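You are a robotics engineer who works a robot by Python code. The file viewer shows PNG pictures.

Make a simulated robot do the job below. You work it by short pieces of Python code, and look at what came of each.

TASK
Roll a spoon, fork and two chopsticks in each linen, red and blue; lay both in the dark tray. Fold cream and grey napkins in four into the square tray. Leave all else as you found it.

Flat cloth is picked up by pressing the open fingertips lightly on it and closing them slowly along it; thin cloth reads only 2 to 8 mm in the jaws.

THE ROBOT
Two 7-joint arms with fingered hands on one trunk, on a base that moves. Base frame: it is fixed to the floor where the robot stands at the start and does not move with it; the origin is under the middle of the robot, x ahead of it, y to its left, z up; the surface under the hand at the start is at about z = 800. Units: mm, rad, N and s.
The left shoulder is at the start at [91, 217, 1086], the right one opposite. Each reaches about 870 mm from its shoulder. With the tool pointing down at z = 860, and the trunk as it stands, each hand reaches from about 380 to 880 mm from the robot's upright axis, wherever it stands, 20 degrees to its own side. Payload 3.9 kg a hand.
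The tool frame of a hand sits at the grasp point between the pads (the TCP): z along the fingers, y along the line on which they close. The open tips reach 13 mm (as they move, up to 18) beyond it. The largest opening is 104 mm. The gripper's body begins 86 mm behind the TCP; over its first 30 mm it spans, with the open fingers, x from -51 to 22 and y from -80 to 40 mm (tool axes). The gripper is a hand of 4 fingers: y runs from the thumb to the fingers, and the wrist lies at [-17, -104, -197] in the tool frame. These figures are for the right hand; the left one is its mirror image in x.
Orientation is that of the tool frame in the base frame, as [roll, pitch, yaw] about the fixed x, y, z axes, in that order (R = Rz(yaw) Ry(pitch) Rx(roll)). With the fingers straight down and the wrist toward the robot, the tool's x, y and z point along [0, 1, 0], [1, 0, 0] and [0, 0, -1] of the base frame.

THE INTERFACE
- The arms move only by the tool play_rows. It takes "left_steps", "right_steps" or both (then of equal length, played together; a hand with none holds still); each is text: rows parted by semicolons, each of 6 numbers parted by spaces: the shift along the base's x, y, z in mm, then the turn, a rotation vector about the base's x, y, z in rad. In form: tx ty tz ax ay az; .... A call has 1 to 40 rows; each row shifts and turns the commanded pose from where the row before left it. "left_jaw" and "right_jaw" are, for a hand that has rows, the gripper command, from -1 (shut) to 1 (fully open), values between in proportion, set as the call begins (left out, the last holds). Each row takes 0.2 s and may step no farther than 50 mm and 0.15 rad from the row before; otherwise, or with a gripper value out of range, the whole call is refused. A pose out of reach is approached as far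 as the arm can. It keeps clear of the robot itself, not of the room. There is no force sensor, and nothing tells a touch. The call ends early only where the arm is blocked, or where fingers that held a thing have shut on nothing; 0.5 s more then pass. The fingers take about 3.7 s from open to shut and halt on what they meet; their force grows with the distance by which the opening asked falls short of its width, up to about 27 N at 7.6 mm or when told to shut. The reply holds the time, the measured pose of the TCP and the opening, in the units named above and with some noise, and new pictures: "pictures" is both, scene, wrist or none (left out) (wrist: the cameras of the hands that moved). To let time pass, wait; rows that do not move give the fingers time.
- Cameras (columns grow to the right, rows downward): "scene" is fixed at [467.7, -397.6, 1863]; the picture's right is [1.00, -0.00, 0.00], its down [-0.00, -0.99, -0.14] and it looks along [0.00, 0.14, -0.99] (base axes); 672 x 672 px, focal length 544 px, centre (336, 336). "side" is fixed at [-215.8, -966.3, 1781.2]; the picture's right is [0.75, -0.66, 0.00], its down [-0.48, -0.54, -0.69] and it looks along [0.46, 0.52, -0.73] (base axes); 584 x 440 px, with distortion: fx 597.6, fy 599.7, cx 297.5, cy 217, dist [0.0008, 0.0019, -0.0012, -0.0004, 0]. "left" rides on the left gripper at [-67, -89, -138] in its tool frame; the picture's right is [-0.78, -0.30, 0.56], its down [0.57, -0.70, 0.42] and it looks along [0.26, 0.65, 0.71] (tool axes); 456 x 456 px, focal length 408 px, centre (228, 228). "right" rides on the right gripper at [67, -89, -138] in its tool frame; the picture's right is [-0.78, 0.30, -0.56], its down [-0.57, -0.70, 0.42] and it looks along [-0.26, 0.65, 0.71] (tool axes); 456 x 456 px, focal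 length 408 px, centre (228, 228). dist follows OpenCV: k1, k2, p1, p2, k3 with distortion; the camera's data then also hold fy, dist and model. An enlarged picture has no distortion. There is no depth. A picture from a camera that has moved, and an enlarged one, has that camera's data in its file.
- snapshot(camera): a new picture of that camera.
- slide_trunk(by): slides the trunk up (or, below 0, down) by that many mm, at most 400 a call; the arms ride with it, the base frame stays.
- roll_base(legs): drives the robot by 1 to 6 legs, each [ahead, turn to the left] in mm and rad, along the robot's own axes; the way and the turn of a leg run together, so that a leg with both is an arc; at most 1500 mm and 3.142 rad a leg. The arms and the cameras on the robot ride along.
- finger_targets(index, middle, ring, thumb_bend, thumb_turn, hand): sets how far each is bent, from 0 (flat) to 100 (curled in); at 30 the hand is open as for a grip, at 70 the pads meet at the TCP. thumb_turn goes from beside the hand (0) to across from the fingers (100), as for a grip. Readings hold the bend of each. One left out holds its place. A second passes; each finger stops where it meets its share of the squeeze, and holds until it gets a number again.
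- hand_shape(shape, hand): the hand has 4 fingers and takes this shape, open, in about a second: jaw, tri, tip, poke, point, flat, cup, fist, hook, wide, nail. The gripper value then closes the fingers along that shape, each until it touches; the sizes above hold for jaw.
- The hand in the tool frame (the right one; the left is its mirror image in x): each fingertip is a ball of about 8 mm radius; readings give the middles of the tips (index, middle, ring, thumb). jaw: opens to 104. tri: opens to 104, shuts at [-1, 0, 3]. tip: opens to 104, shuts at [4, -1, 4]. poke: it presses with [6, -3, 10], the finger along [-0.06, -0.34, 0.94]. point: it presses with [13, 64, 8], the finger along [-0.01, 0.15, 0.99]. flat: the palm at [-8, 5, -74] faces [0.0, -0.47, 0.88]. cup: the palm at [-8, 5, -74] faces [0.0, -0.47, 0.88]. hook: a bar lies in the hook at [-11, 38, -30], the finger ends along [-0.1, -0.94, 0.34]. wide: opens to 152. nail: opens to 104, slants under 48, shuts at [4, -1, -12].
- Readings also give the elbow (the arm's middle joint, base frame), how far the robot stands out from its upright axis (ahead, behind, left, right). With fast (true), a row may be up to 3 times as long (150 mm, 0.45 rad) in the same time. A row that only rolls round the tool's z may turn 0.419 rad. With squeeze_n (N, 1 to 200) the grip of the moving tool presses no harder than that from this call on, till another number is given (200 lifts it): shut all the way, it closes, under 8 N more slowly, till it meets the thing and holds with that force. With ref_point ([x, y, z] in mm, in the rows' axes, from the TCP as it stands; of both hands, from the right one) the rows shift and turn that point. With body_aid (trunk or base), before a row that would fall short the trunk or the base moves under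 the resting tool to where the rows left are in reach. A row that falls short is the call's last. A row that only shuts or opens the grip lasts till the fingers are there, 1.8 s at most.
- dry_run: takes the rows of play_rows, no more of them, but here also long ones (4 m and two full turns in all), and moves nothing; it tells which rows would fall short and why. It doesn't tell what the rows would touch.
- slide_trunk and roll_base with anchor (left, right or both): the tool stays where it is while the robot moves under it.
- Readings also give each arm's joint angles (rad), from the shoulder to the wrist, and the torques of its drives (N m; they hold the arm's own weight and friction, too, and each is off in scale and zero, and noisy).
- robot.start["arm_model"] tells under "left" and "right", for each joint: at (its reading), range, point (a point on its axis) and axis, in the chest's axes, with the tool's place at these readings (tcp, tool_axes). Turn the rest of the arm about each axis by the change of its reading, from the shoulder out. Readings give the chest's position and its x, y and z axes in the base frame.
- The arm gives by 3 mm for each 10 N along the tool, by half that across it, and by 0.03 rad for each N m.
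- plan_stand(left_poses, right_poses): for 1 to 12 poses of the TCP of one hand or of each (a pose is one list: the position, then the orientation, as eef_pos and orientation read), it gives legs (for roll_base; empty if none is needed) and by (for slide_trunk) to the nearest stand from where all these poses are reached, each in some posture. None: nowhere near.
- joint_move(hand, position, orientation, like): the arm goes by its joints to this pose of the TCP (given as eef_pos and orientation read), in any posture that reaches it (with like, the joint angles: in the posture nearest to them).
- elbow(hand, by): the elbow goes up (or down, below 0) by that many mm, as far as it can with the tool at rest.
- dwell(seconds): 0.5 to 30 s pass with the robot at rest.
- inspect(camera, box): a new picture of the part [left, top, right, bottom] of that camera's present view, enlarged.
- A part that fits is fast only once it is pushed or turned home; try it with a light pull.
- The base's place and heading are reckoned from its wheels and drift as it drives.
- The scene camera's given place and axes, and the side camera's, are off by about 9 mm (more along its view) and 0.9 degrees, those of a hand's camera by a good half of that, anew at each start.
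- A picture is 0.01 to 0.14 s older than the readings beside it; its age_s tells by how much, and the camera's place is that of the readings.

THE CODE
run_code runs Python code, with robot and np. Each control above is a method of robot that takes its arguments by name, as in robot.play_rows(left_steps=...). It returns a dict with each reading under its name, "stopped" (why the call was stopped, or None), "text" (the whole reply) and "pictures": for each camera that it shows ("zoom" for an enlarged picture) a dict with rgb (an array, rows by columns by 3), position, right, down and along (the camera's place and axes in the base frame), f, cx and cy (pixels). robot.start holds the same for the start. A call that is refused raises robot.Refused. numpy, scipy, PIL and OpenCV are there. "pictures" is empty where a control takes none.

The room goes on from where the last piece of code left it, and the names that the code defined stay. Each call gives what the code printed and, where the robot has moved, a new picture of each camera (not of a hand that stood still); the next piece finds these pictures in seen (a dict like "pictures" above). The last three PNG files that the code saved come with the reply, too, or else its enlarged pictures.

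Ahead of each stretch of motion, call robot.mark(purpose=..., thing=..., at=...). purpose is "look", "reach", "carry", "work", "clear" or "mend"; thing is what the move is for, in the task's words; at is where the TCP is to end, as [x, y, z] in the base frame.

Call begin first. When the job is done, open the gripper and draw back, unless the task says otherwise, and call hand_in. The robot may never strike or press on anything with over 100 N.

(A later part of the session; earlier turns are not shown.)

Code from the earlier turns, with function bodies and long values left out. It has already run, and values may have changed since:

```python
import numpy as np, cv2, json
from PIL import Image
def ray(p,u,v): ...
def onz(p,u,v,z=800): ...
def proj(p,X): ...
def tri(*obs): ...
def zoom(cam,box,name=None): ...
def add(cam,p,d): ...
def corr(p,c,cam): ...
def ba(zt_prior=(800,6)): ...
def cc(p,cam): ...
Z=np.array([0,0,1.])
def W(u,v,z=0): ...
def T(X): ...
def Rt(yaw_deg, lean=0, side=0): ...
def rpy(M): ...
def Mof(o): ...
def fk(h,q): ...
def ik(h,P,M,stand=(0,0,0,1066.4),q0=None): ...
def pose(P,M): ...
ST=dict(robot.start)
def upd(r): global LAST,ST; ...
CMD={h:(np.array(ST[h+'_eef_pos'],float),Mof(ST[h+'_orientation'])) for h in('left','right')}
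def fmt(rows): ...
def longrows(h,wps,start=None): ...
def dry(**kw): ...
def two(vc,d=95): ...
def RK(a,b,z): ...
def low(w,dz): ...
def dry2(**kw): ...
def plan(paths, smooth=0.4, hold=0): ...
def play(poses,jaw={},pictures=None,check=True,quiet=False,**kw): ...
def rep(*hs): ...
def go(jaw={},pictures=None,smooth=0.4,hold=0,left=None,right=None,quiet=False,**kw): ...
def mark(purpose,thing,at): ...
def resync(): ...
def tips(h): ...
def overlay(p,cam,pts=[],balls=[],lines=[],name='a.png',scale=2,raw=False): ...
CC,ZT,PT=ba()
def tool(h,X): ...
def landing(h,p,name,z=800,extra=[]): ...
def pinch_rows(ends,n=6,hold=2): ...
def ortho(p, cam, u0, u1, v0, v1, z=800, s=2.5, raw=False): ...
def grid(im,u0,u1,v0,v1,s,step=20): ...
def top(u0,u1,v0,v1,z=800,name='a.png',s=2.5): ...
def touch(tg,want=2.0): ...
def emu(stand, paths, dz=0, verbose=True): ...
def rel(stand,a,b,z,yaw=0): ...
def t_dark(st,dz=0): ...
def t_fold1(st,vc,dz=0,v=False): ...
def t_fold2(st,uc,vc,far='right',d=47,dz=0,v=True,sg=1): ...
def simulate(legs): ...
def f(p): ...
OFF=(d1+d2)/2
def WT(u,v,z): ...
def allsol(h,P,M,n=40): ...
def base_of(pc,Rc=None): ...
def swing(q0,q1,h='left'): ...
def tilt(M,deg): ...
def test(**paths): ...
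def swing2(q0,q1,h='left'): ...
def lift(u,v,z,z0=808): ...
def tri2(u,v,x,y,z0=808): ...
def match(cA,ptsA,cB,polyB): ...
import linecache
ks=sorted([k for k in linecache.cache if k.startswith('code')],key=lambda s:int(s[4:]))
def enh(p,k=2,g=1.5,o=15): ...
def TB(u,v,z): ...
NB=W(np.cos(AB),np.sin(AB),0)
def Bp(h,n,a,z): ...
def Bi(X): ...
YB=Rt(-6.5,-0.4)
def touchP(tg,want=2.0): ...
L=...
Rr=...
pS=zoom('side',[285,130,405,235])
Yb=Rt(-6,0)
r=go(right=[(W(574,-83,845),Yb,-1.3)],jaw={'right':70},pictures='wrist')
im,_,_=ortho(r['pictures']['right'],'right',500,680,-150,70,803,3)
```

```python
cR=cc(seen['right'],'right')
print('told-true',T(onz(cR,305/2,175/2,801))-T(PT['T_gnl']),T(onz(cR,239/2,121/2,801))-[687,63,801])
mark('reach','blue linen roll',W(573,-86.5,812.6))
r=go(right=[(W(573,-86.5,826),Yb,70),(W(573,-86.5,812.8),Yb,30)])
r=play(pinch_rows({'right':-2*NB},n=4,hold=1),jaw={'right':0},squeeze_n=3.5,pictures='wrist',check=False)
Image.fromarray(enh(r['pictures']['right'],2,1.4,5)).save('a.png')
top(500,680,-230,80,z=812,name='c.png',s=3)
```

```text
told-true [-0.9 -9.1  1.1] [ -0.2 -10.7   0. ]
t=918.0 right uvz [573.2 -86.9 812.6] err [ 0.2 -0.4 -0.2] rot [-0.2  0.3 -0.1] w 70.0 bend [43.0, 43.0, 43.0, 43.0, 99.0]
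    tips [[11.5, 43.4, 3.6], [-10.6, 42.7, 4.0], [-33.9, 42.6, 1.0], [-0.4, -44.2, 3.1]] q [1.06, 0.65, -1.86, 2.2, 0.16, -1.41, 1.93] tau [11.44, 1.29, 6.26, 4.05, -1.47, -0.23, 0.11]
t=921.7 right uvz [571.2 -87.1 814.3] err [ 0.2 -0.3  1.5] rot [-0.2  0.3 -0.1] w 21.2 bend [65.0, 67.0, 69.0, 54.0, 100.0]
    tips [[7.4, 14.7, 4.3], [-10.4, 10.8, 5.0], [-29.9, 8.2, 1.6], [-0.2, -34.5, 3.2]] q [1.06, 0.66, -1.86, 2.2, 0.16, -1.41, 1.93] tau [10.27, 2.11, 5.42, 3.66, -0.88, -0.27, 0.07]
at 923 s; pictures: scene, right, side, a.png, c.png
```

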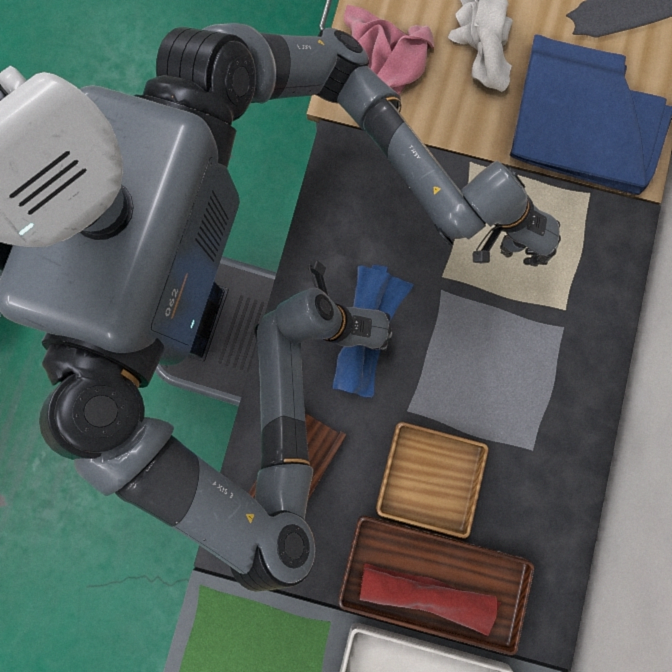

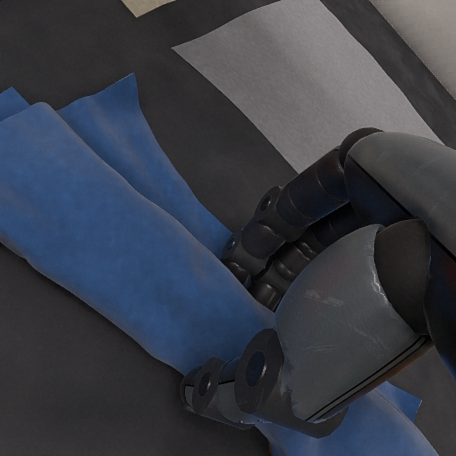

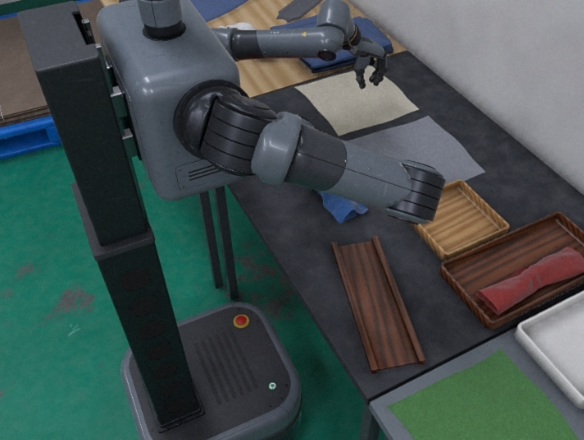

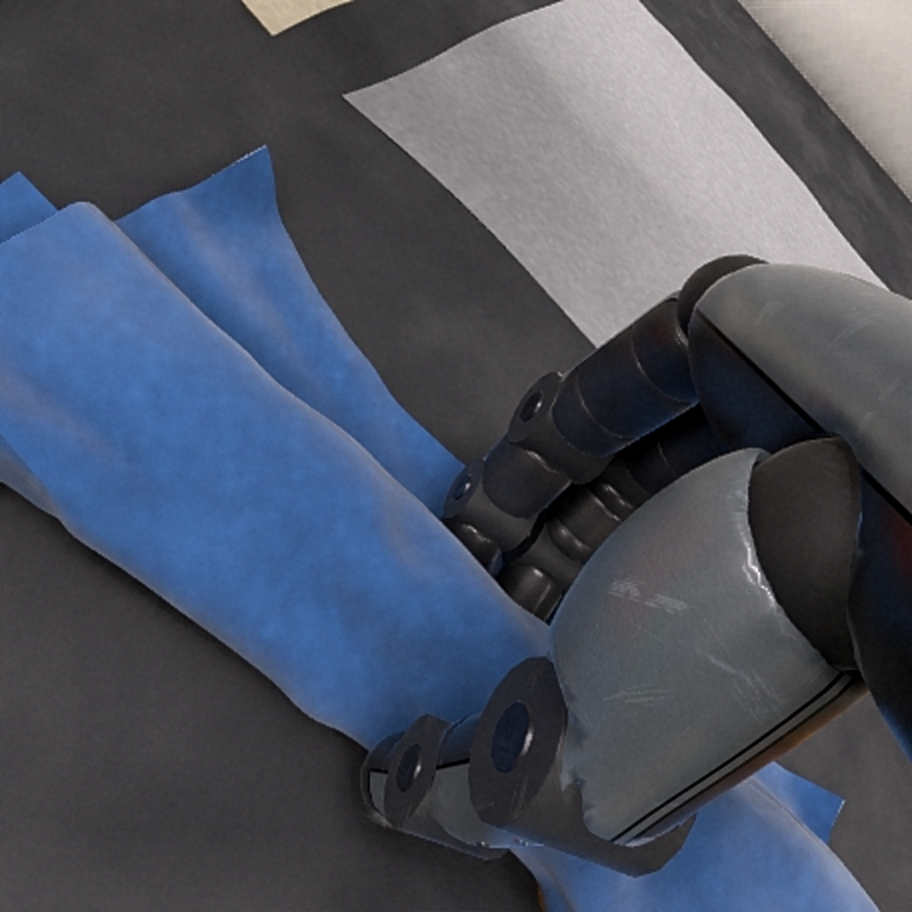

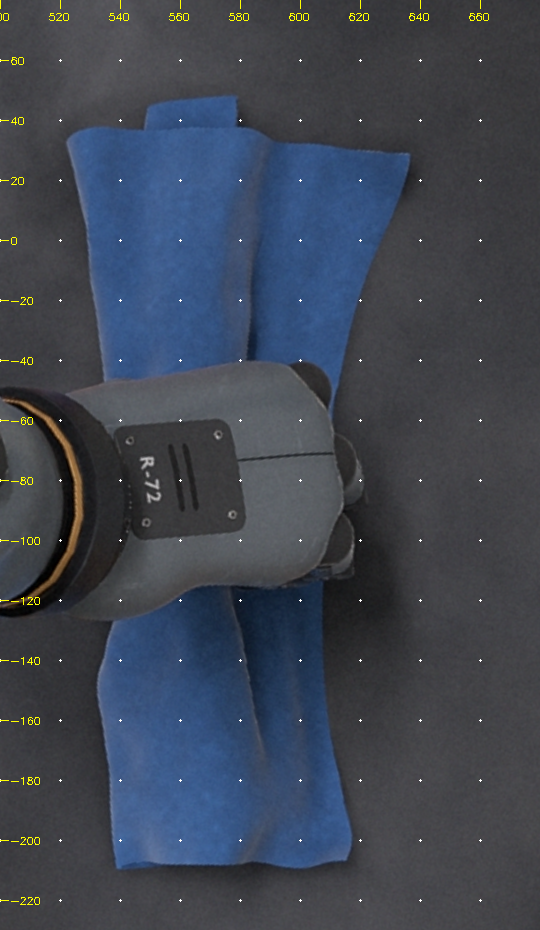

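```python
pR=zoom('right',[235,396,295,456]); Image.fromarray(enh(pR,2,1.6,5)).save('a.png')
pS=zoom('side',[312,183,372,230]); Image.fromarray(enh(pS,2,1.4,5)).save('b.png')
im,_,_=top(515,625,-225,-110,z=812,name='c.png',s=7)
```

```text
at 928 s; pictures: a.png, b.png, c.png
```

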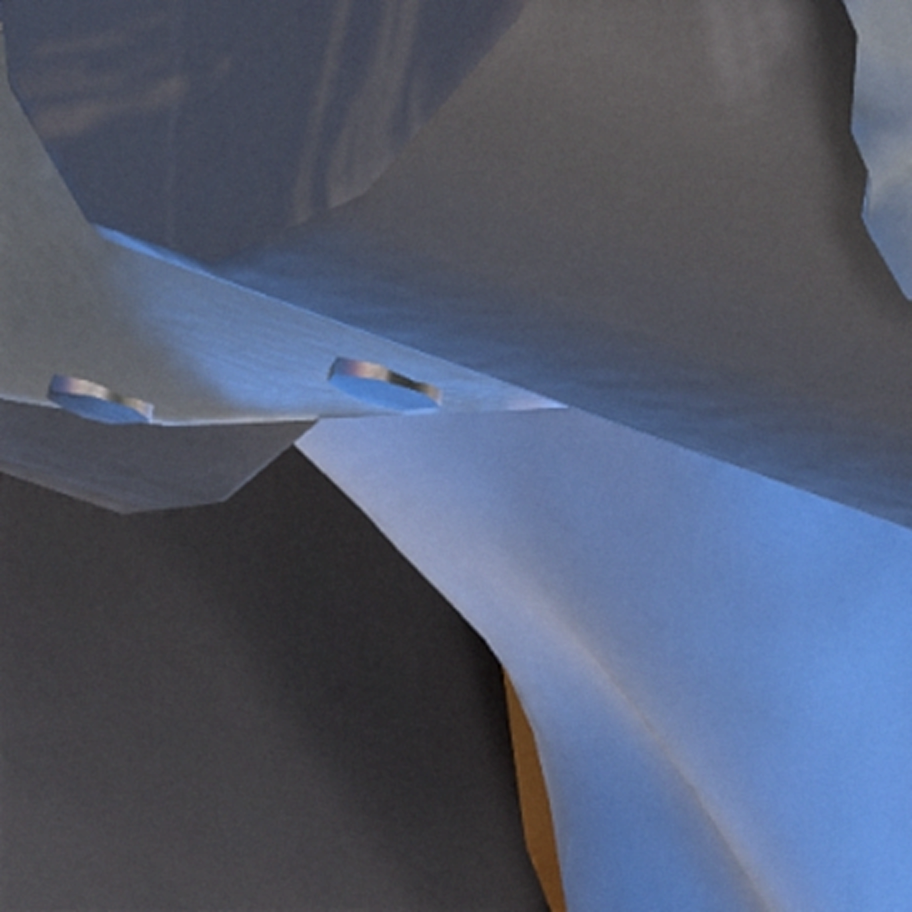

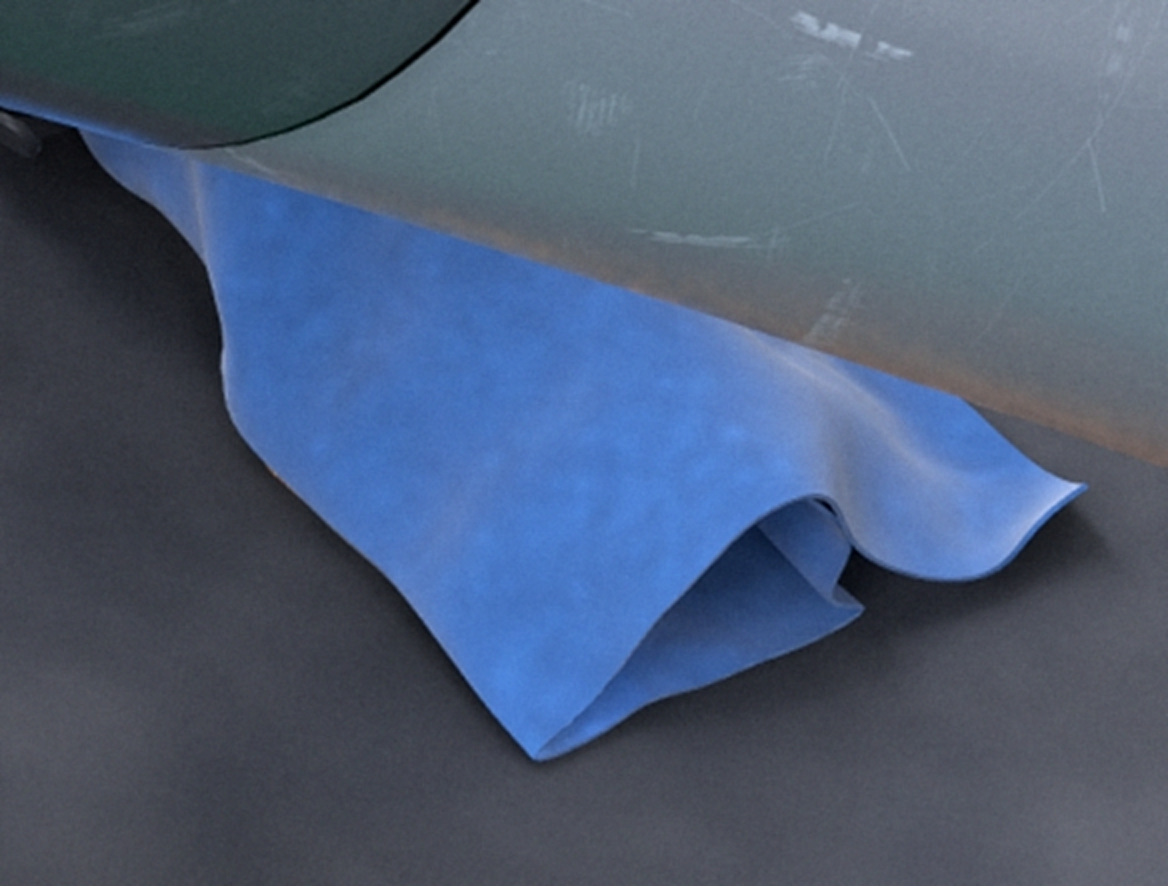

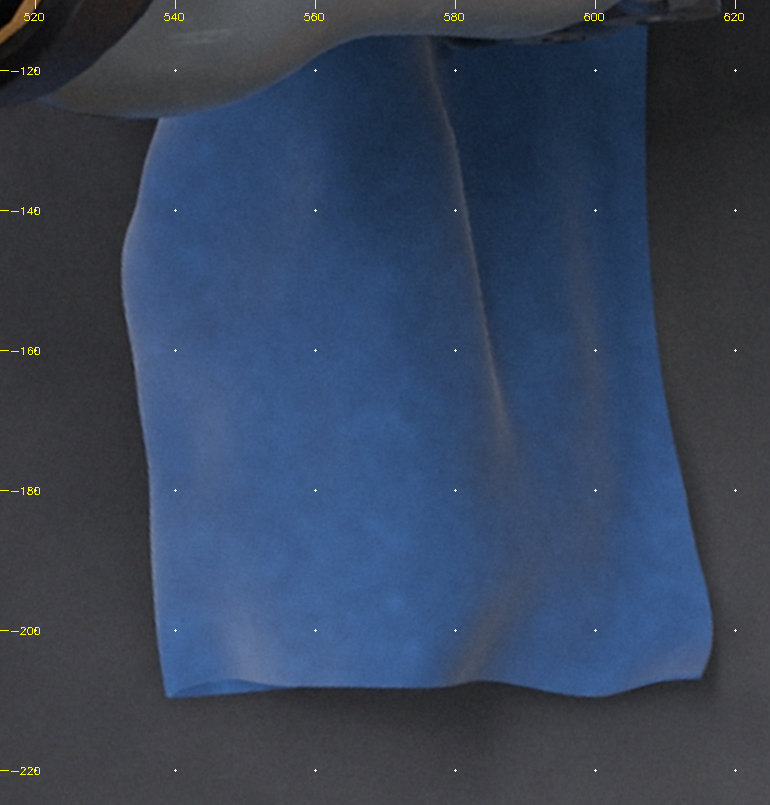

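```python
P=CMD['right'][0]
mark('carry','blue linen roll',P+Z*38)
r=go(right=[(P+Z*10,Yb,25),(P+Z*38,Yb,45)],pictures='wrist')
Image.fromarray(enh(r['pictures']['right'],2,1.4,5)).save('a.png')
pS=zoom('side',[290,130,390,230]); Image.fromarray(enh(pS,2,1.4,5)).save('b.png')
top(500,680,-230,80,z=848,name='c.png',s=3)
```

```text
t=930.9 right uvz [571.3 -87.2 850. ] err [ 0.2 -0.4 -0.8] rot [-0.3  0.2 -0.1] w 0.0 bend [71.0, 72.0, 71.0, 65.0, 100.0]
    tips [[7.5, 0.9, 3.4], [-11.5, -1.4, 2.6], [-29.9, 3.5, 0.2], [0.3, -12.8, 1.8]] q [1.11, 0.69, -1.81, 2.3, 0.23, -1.47, 1.91] tau [11.16, 1.49, 6.77, 3.54, -1.4, -0.29, 0.12]
STOPPED stopped in row 8 (right hand): the held thing left the tool; the commanded pose is now the measured one
clock: 930.9
left_eef_pos: [798.4, -122.7, 900.2]
left_orientation: [-3.14, 0.004, 1.36]
left_grip_width: 20.0
left_shape: tri
left_bend: [62.0, 62.0, 95.0, 62.0, 100.0]
left_fingertips: [[-7.5, 17.6, 3.9], [11.9, 18.1, 4.4], [30.9, -6.8, -53.4], [-0.3, -18.9, 2.8]]
left_joint angles: [0.349, 0.766, -0.529, 1.943, 0.379, -1.328, 0.857]
left_joint torques: [13.32, 5.3, 7.71, 5.47, -1.42, 0.45, 0.04]
left_elbow: [468.9, 168.0, 1023.0]
right_eef_pos: [525.1, -241.3, 850.0]
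right_orientation: [-3.138, 0.004, 1.465]
right_grip_width: 0.0
right_shape: jaw
right_bend: [71.0, 72.0, 71.0, 65.0, 100.0]
right_fingertips: [[7.5, 0.9, 3.4], [-11.5, -1.4, 2.6], [-29.9, 3.5, 0.2], [0.3, -12.8, 1.8]]
right_joint angles: [1.108, 0.689, -1.813, 2.297, 0.23, -1.47, 1.911]
right_joint torques: [11.16, 1.49, 6.77, 3.54, -1.4, -0.29, 0.12]
right_elbow: [384.3, -584.0, 1127.9]
right joints allow a turn about the tool's z of: [1.047, -3.316]
trunk travel left (down, up): [-670.0, 270.0]
robot x, y, heading: [167.1, -159.8, -0.304]
stands out: [650.0, 240.0, 490.0, 410.0]
chest position: [165.4, -162.1, 1216.8]
chest axes: [[0.9548, -0.2974, -0.0001], [0.2974, 0.9548, -0.0001], [0.0002, 0.0, 1.0]]
stopped in row 8 (right hand): the held thing left the tool; the commanded pose is now the measured one
Traceback (most recent call last):
  File "code229", line 3, in <module>
    r=go(right=[(P+Z*10,Yb,25),(P+Z*38,Yb,45)],pictures='wrist')
  File "code11", line 42, in go
    return play(plan(paths,smooth,hold),jaw,pictures,quiet=quiet,**kw)
  File "code11", line 33, in play
    if r['stopped']: print('STOPPED',r['stopped']); print(r['text']); raise RuntimeError('stopped')
                                                                      ^^^^^^^^^^^^^^^^^^^^^^^^^^^^^
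RuntimeError: stopped
at 931 s; pictures: scene, right, side
```

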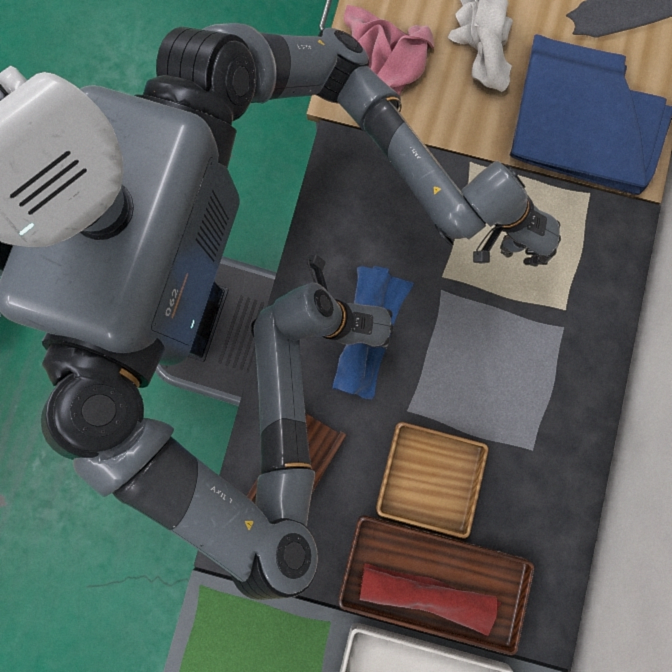

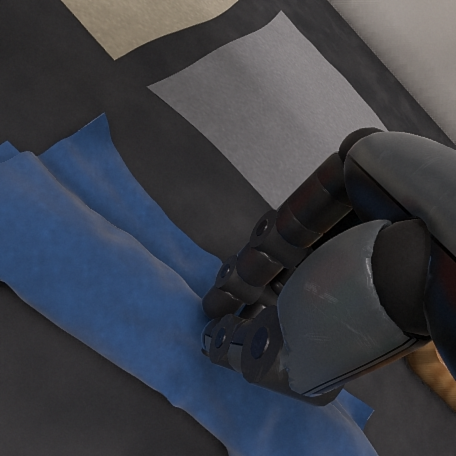

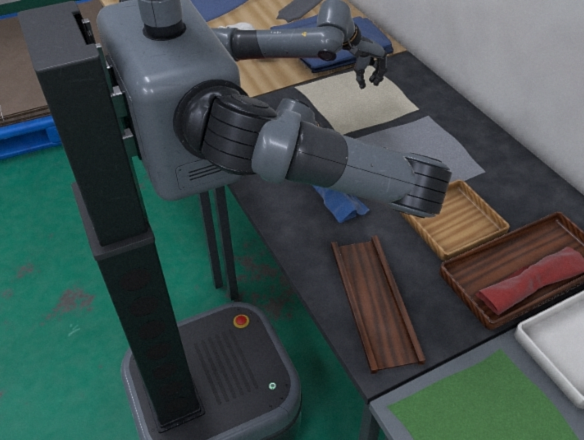

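```python
resync()
top(500,680,-230,80,z=810,name='c.png',s=3)
pS=zoom('side',[280,140,380,235]); Image.fromarray(enh(pS,2,1.4,5)).save('b.png')
pR=robot.snapshot(camera='right')['pictures']['right']; Image.fromarray(enh(pR,2,1.4,5)).save('a.png')
for side in (-25,25):
    M=Rt(-20,-2,side); print(side,'wrist',T(M@np.array([17,-104,-197])).round(),'cam',T(M@np.array([-67,-89,-138])).round())
for side in (-8,8):
    M=Rt(-15,0,side); print('R',side,'wrist',T(M@np.array([-17,-104,-197])).round(),'cam',T(M@np.array([67,-89,-138])).round())
```

```text
-25 wrist [-91. 105. 175.] cam [-84.   3. 156.]
25 wrist [-102.  -61.  189.] cam [ -94. -113.  100.]
R -8 wrist [-104.    9.  197.] cam [-90.  84. 127.]
R 8 wrist [-103.  -46.  193.] cam [-90.  46. 146.]
at 931 s; pictures: c.png, b.png, a.png
```

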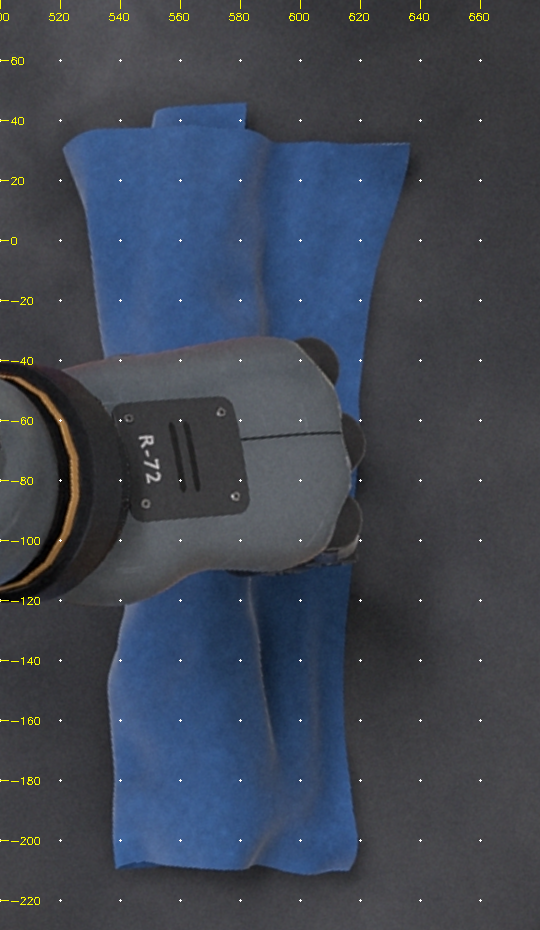

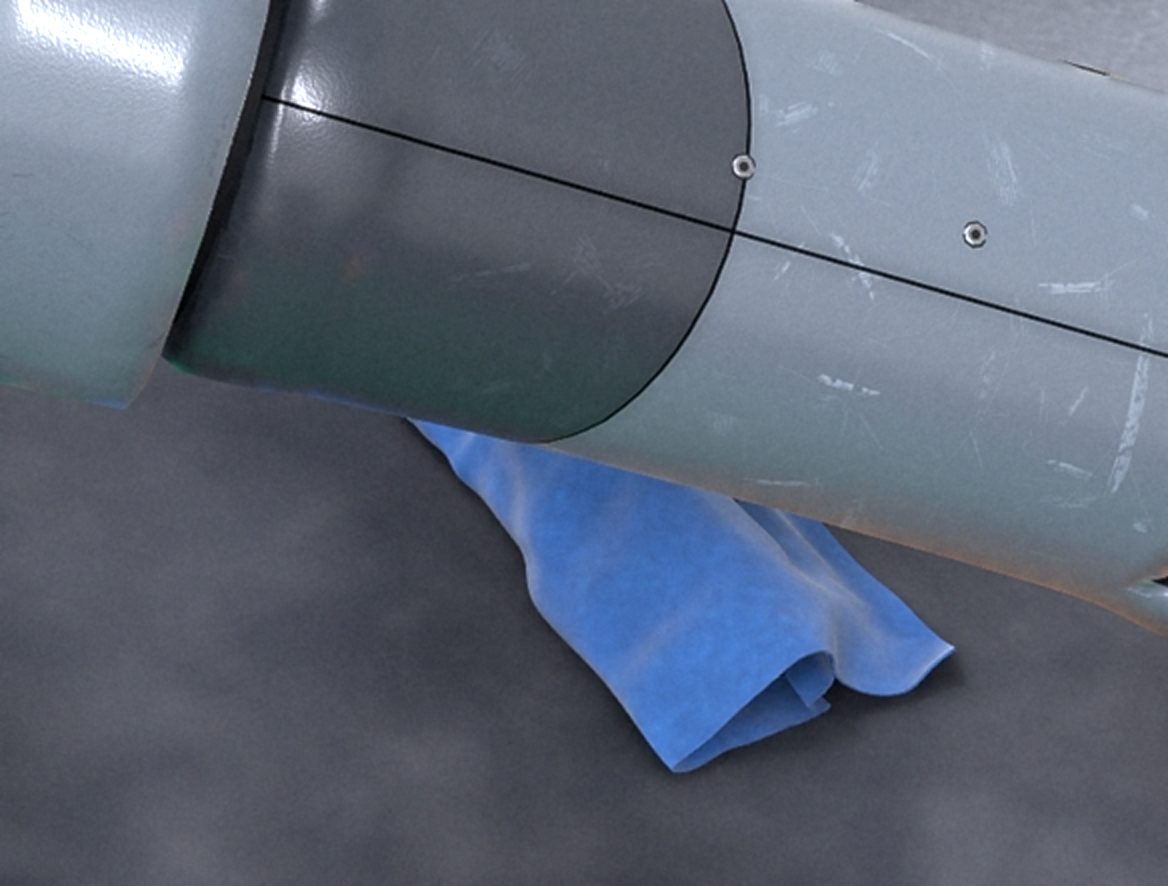

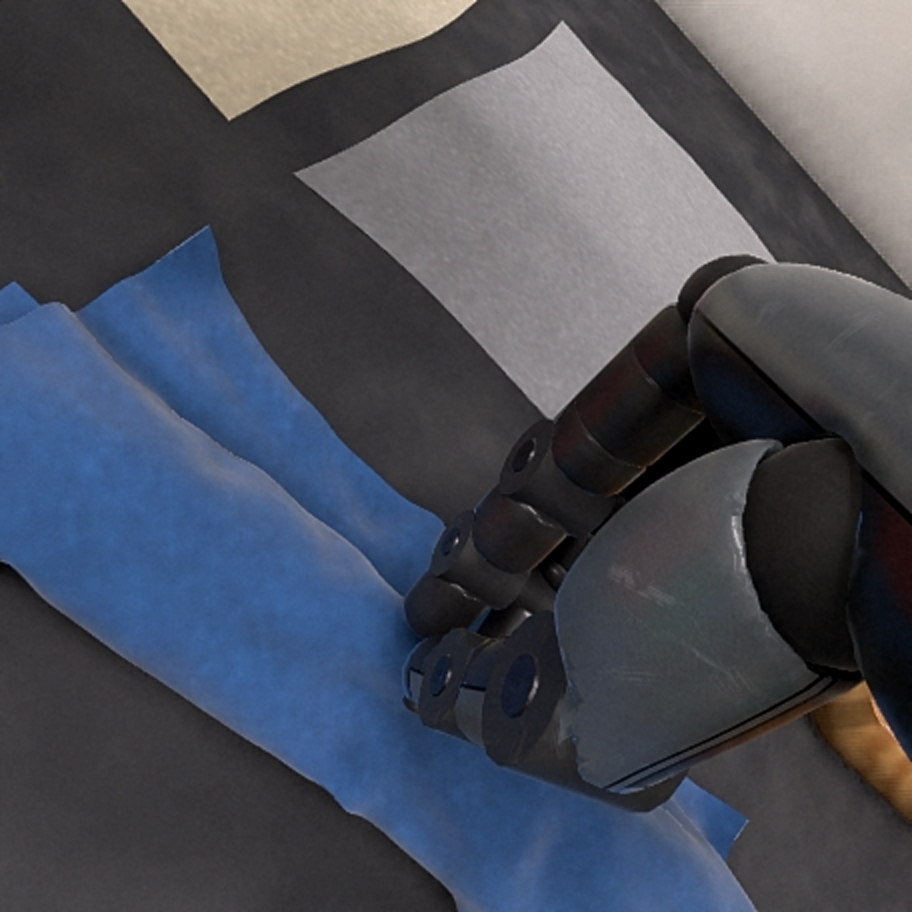

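```python
rep('left','right')
p=robot.snapshot(camera='scene')['pictures']['scene']; Image.fromarray(enh(p,1.5,1.1,0)).save('s.png')
p=robot.snapshot(camera='right')['pictures']['right']; Image.fromarray(enh(p,2,1.3,10)).save('r.png')
p=robot.snapshot(camera='side')['pictures']['side']; Image.fromarray(enh(p,2,1.1,0)).save('d.png')
```

```text
t=930.9 left uvz [801.3 102.1 900.2] err [0. 0. 0.] rot [0. 0. 0.] w 20.0 bend [62.0, 62.0, 95.0, 62.0, 100.0]
    tips [[-7.5, 17.6, 3.9], [11.9, 18.1, 4.4], [30.9, -6.8, -53.4], [-0.3, -18.9, 2.8]] q [0.35, 0.77, -0.53, 1.94, 0.38, -1.33, 0.86] tau [13.32, 5.3, 7.71, 5.47, -1.42, 0.45, 0.04]
t=930.9 right uvz [571.3 -87.2 850. ] err [0. 0. 0.] rot [0. 0. 0.] w 0.0 bend [71.0, 72.0, 71.0, 65.0, 100.0]
    tips [[7.5, 0.9, 3.4], [-11.5, -1.4, 2.6], [-29.9, 3.5, 0.2], [0.3, -12.8, 1.8]] q [1.11, 0.69, -1.81, 2.3, 0.23, -1.47, 1.91] tau [11.16, 1.49, 6.77, 3.54, -1.4, -0.29, 0.12]
at 931 s; pictures: s.png, r.png, d.png
```

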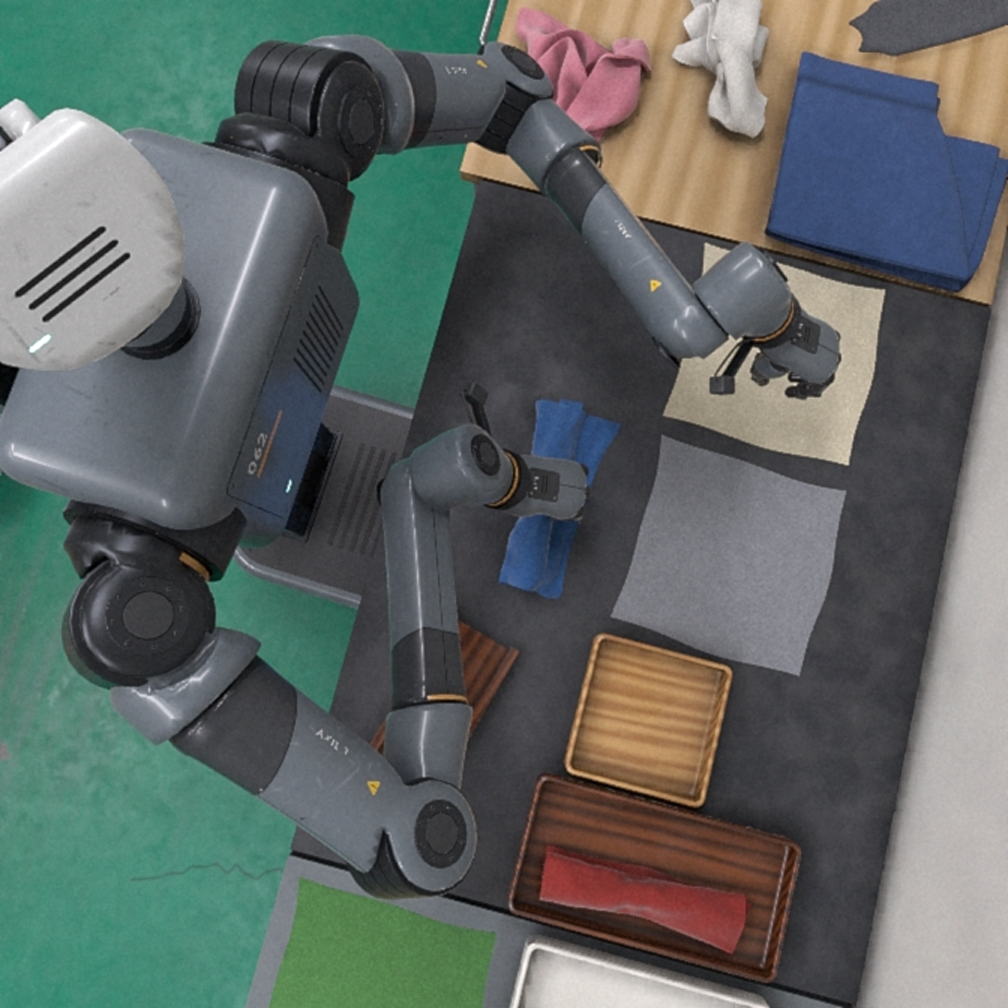

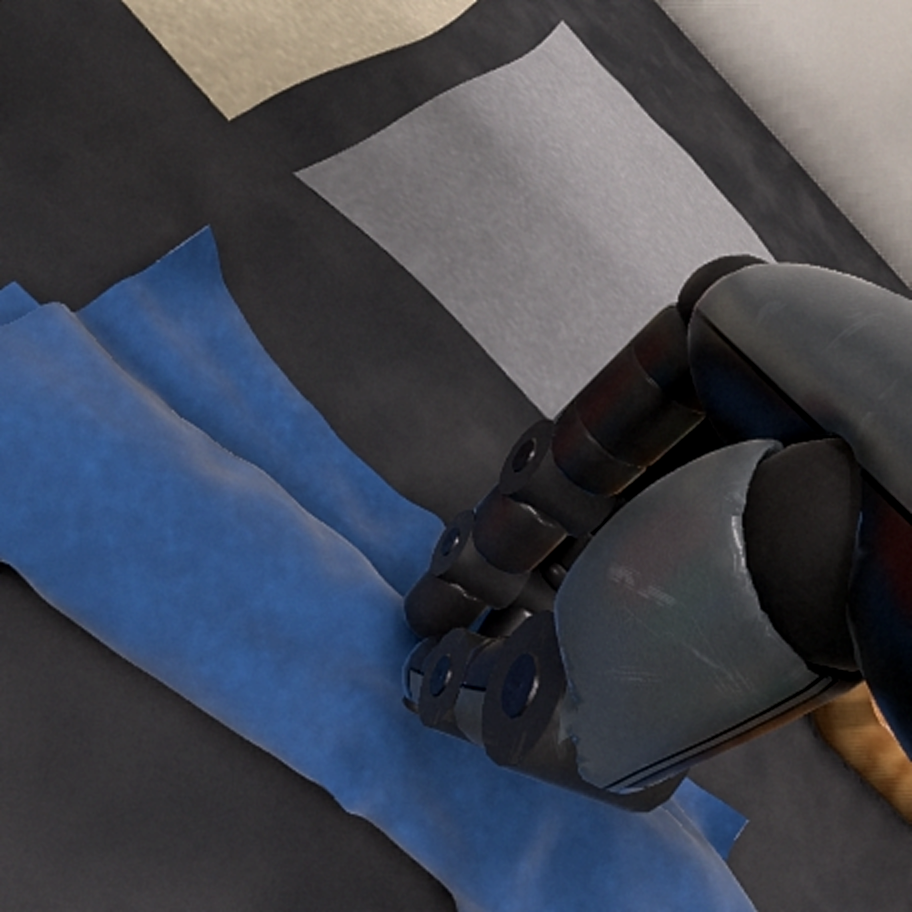

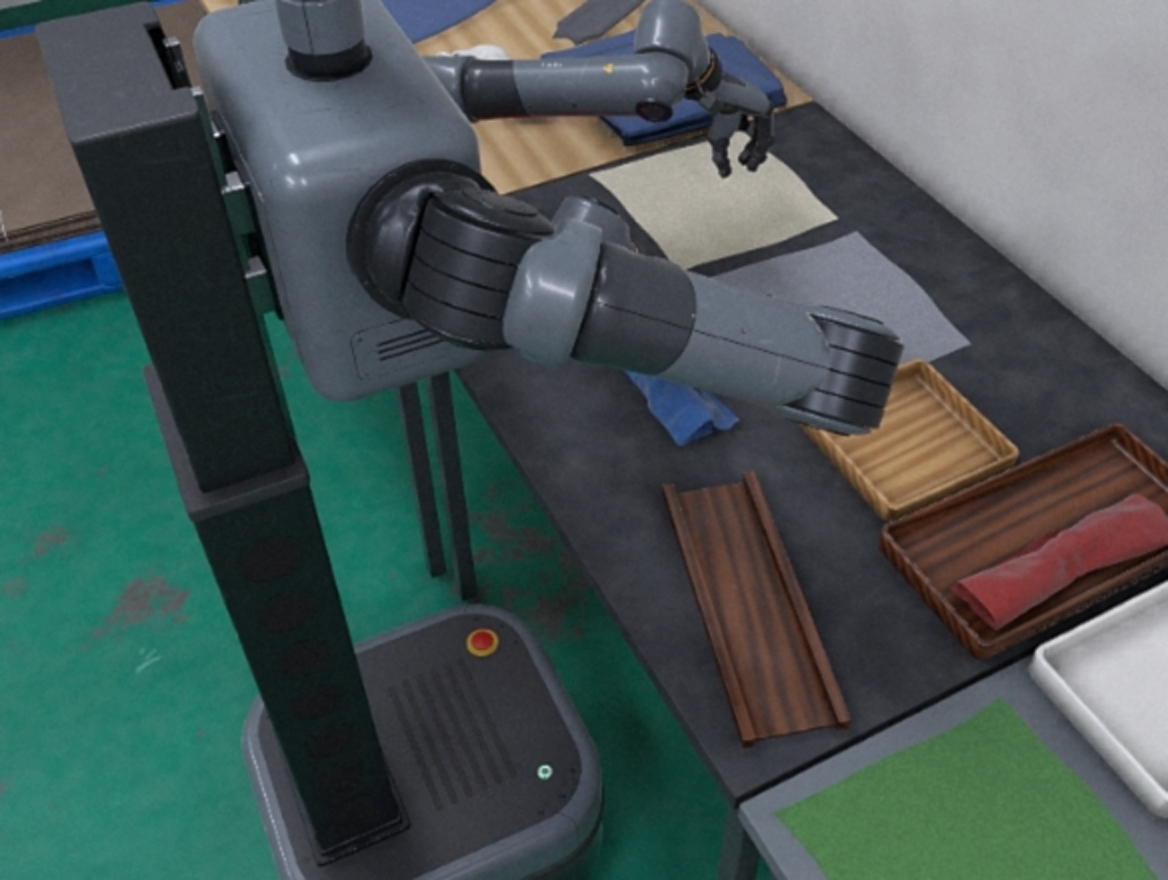

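```python
p=robot.snapshot(camera='left')['pictures']['left']; Image.fromarray(enh(p,2,1.2,5)).save('l.png'); pl=p
im,_,_=top(490,670,-230,70,803,'a.png',3)
resync()
for side in (-15,-20,-25):
    ML=Rt(-18,-2,side); MR=Rt(-15,0,7)
    print(side)
    dry2(left=[(W(640,60,890),Rt(-18,-2,side)),(W(556,18,850),ML),(W(556,18,813),ML),(W(556,13,865),ML),(W(556,13,865),ML)],
         right=[(W(565,-89,850),MR),(W(562,-89,850),MR),(W(562,-89,850),MR),(W(562,-89,830),MR),(W(562,-89,812),MR)])
```

```text
-15
left hand would fall short: row 4, 5 (row 4: the arm would meet the robot's body; short by 4.0 mm and 0.0 rad; the last pose is in reach with the trunk moved by 50.0 mm; with body_aid the robot looks for a place from which the rows are in reach)
-20
every row is in reach
-25
every row is in reach
at 931 s; pictures: scene, side, l.png, a.png
```

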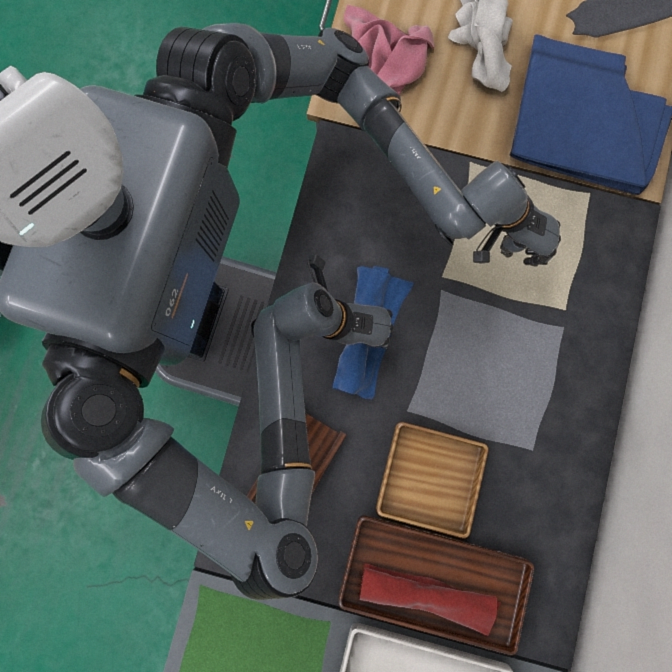

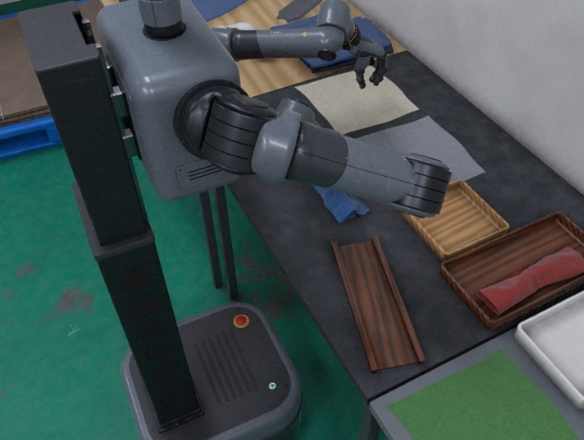

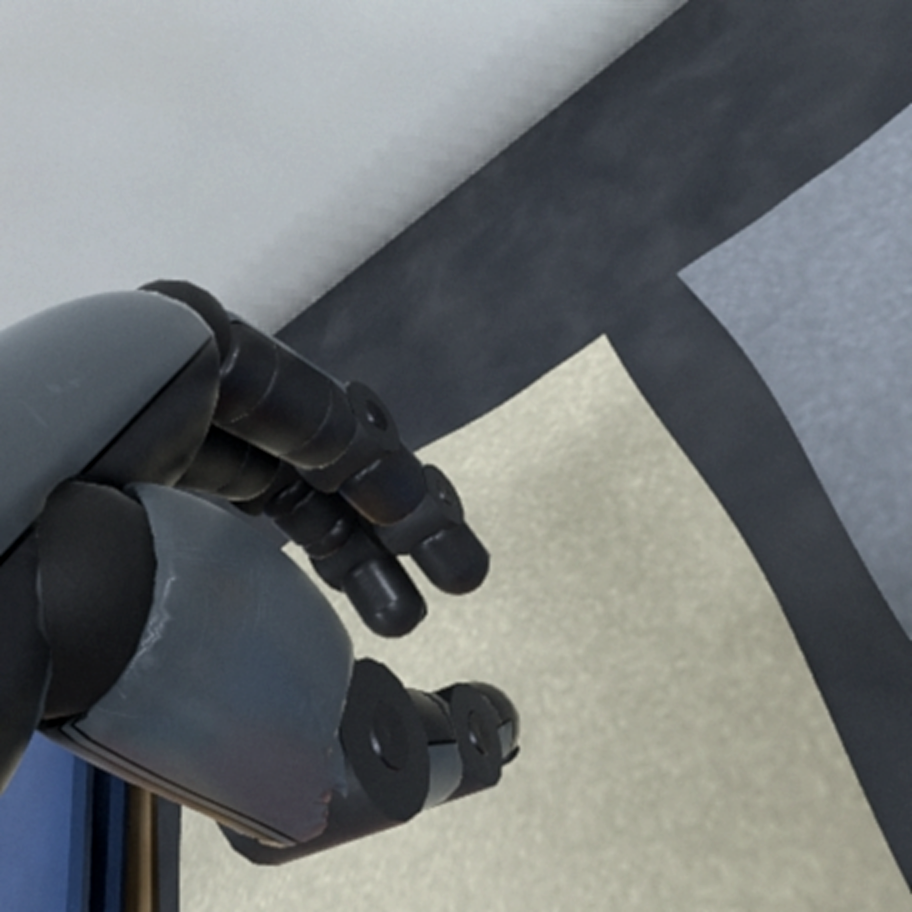

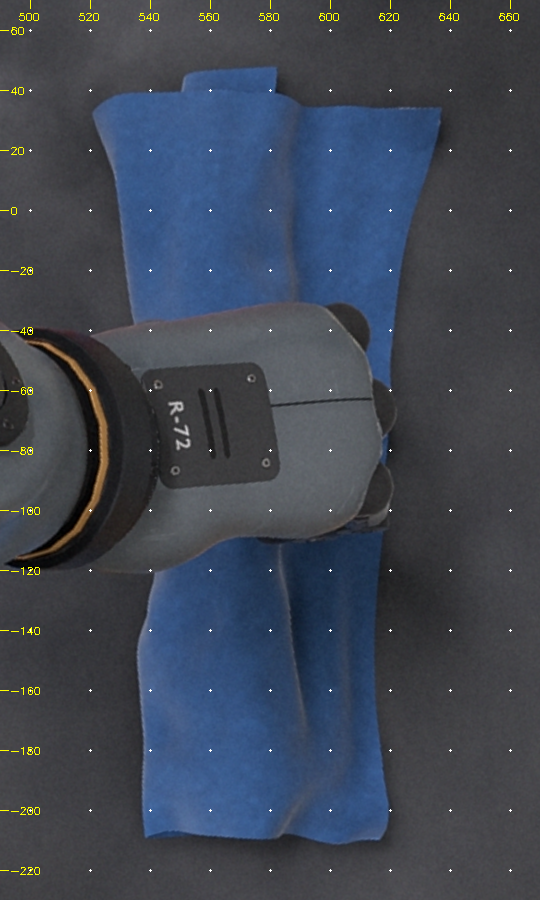

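```python
c=cc(pl,'left')
print(T(onz(c,605/2,335/2,802)),T(onz(c,678/2,273/2,802)))
print(OFF)
import linecache
ks=[k for k in linecache.cache if k.startswith('code')]
print(len(ks),ks[-3:])
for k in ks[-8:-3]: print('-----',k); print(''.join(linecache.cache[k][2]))
```

```text
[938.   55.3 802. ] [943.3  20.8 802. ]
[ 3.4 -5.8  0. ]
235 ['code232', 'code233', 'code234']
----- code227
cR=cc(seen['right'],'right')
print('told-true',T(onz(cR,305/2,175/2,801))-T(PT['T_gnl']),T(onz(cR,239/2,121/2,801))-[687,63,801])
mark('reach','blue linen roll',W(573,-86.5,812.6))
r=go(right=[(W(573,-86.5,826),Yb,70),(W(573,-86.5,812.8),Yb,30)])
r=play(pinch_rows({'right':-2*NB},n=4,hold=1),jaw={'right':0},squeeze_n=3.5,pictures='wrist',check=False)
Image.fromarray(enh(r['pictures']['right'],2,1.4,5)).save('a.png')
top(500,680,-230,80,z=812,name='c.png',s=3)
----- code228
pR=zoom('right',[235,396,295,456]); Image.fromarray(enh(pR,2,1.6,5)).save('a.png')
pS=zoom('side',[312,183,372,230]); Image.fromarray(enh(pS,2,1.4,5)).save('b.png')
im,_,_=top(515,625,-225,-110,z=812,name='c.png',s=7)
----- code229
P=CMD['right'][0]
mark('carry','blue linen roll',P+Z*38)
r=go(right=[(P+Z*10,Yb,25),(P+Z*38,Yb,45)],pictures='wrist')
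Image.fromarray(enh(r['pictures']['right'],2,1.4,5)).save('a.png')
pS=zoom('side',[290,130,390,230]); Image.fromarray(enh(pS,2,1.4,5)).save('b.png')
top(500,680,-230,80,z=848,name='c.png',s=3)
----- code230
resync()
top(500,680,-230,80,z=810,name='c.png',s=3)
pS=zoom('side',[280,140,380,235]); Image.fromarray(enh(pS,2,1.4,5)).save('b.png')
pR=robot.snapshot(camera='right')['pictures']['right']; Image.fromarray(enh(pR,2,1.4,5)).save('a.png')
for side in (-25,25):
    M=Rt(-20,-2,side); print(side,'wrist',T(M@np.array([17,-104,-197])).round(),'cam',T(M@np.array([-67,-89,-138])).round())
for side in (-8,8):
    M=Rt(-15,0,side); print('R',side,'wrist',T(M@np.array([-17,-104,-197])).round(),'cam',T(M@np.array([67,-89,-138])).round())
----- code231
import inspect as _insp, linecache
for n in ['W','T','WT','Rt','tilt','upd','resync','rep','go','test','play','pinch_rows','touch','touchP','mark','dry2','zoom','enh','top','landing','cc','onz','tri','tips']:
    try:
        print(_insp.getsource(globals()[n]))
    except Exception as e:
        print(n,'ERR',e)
at 931 s; pictures: none, as the robot has not moved
```

```python
ML=Rt(-17,-2,-22); MR=Rt(-15,0,7)
mark('reach','blue linen roll',W(557,17,838))
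upd(robot.hand_shape(shape='tip',hand='left'))
r=go(left=[(W(640,50,885),ML,200),(W(560,18,855),ML,160),(W(557,17,838),ML,80)],
     right=[(W(566,-88,850),MR,100),(W(563,-88,850),MR,100),(W(562,-88,850),MR,100)],jaw={'left':72,'right':72},pictures='wrist')
landing('left',r['pictures']['left'],'a.png',803)
Image.fromarray(enh(r['pictures']['right'],2,1.3,5)).save('b.png')
print(T(tips('left')),T(tips('right')))
```

```text
t=935.1 left uvz [557.2  16.9 838.2] err [ 0.2 -0.1  0.2] rot [ 0.1 -0.   0.1] w 72.0 bend [43.0, 93.0, 95.0, 43.0, 99.0]
    tips [[-11.9, 42.6, 4.7], [11.0, -3.4, -46.3], [30.9, -6.8, -53.4], [-0.4, -44.4, 2.6]] q [-0.51, 0.73, -0.54, 2.48, 0.1, -0.94, 0.92] tau [2.23, 2.94, 3.08, 8.26, -1.17, 0.56, 0.02]
t=935.1 right uvz [561.7 -88.1 850.3] err [-0.3 -0.1  0.3] rot [-0.  -0.1 -0. ] w 72.4 bend [43.0, 42.0, 43.0, 43.0, 99.0]
    tips [[10.6, 42.9, 3.2], [-10.9, 43.6, 3.9], [-32.8, 44.0, -0.6], [0.2, -45.3, 3.4]] q [1.01, 0.71, -1.8, 2.32, 0.14, -1.5, 2.07] tau [10.4, 1.65, 6.1, 4.38, -1.51, -0.29, 0.14]
left tips uvz [[599.5872418366604, 3.4902926972531647, 836.792233593295], [555.5996909252802, 44.45030730176363, 877.150412050914], [552.5016024317853, 65.61322395020724, 876.4343068788183], [512.7473000950976, 16.296630493790992, 837.4866618206407]]
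[[599.6   3.5 836.8]
 [555.6  44.5 877.2]
 [552.5  65.6 876.4]
 [512.7  16.3 837.5]] [[ 604.4  -76.4  848.5]
 [ 605.5  -97.7  845.2]
 [ 606.3 -119.9  847. ]
 [ 516.4  -88.2  846.9]]
at 935 s; pictures: scene, right, left, side, a.png, b.png
```

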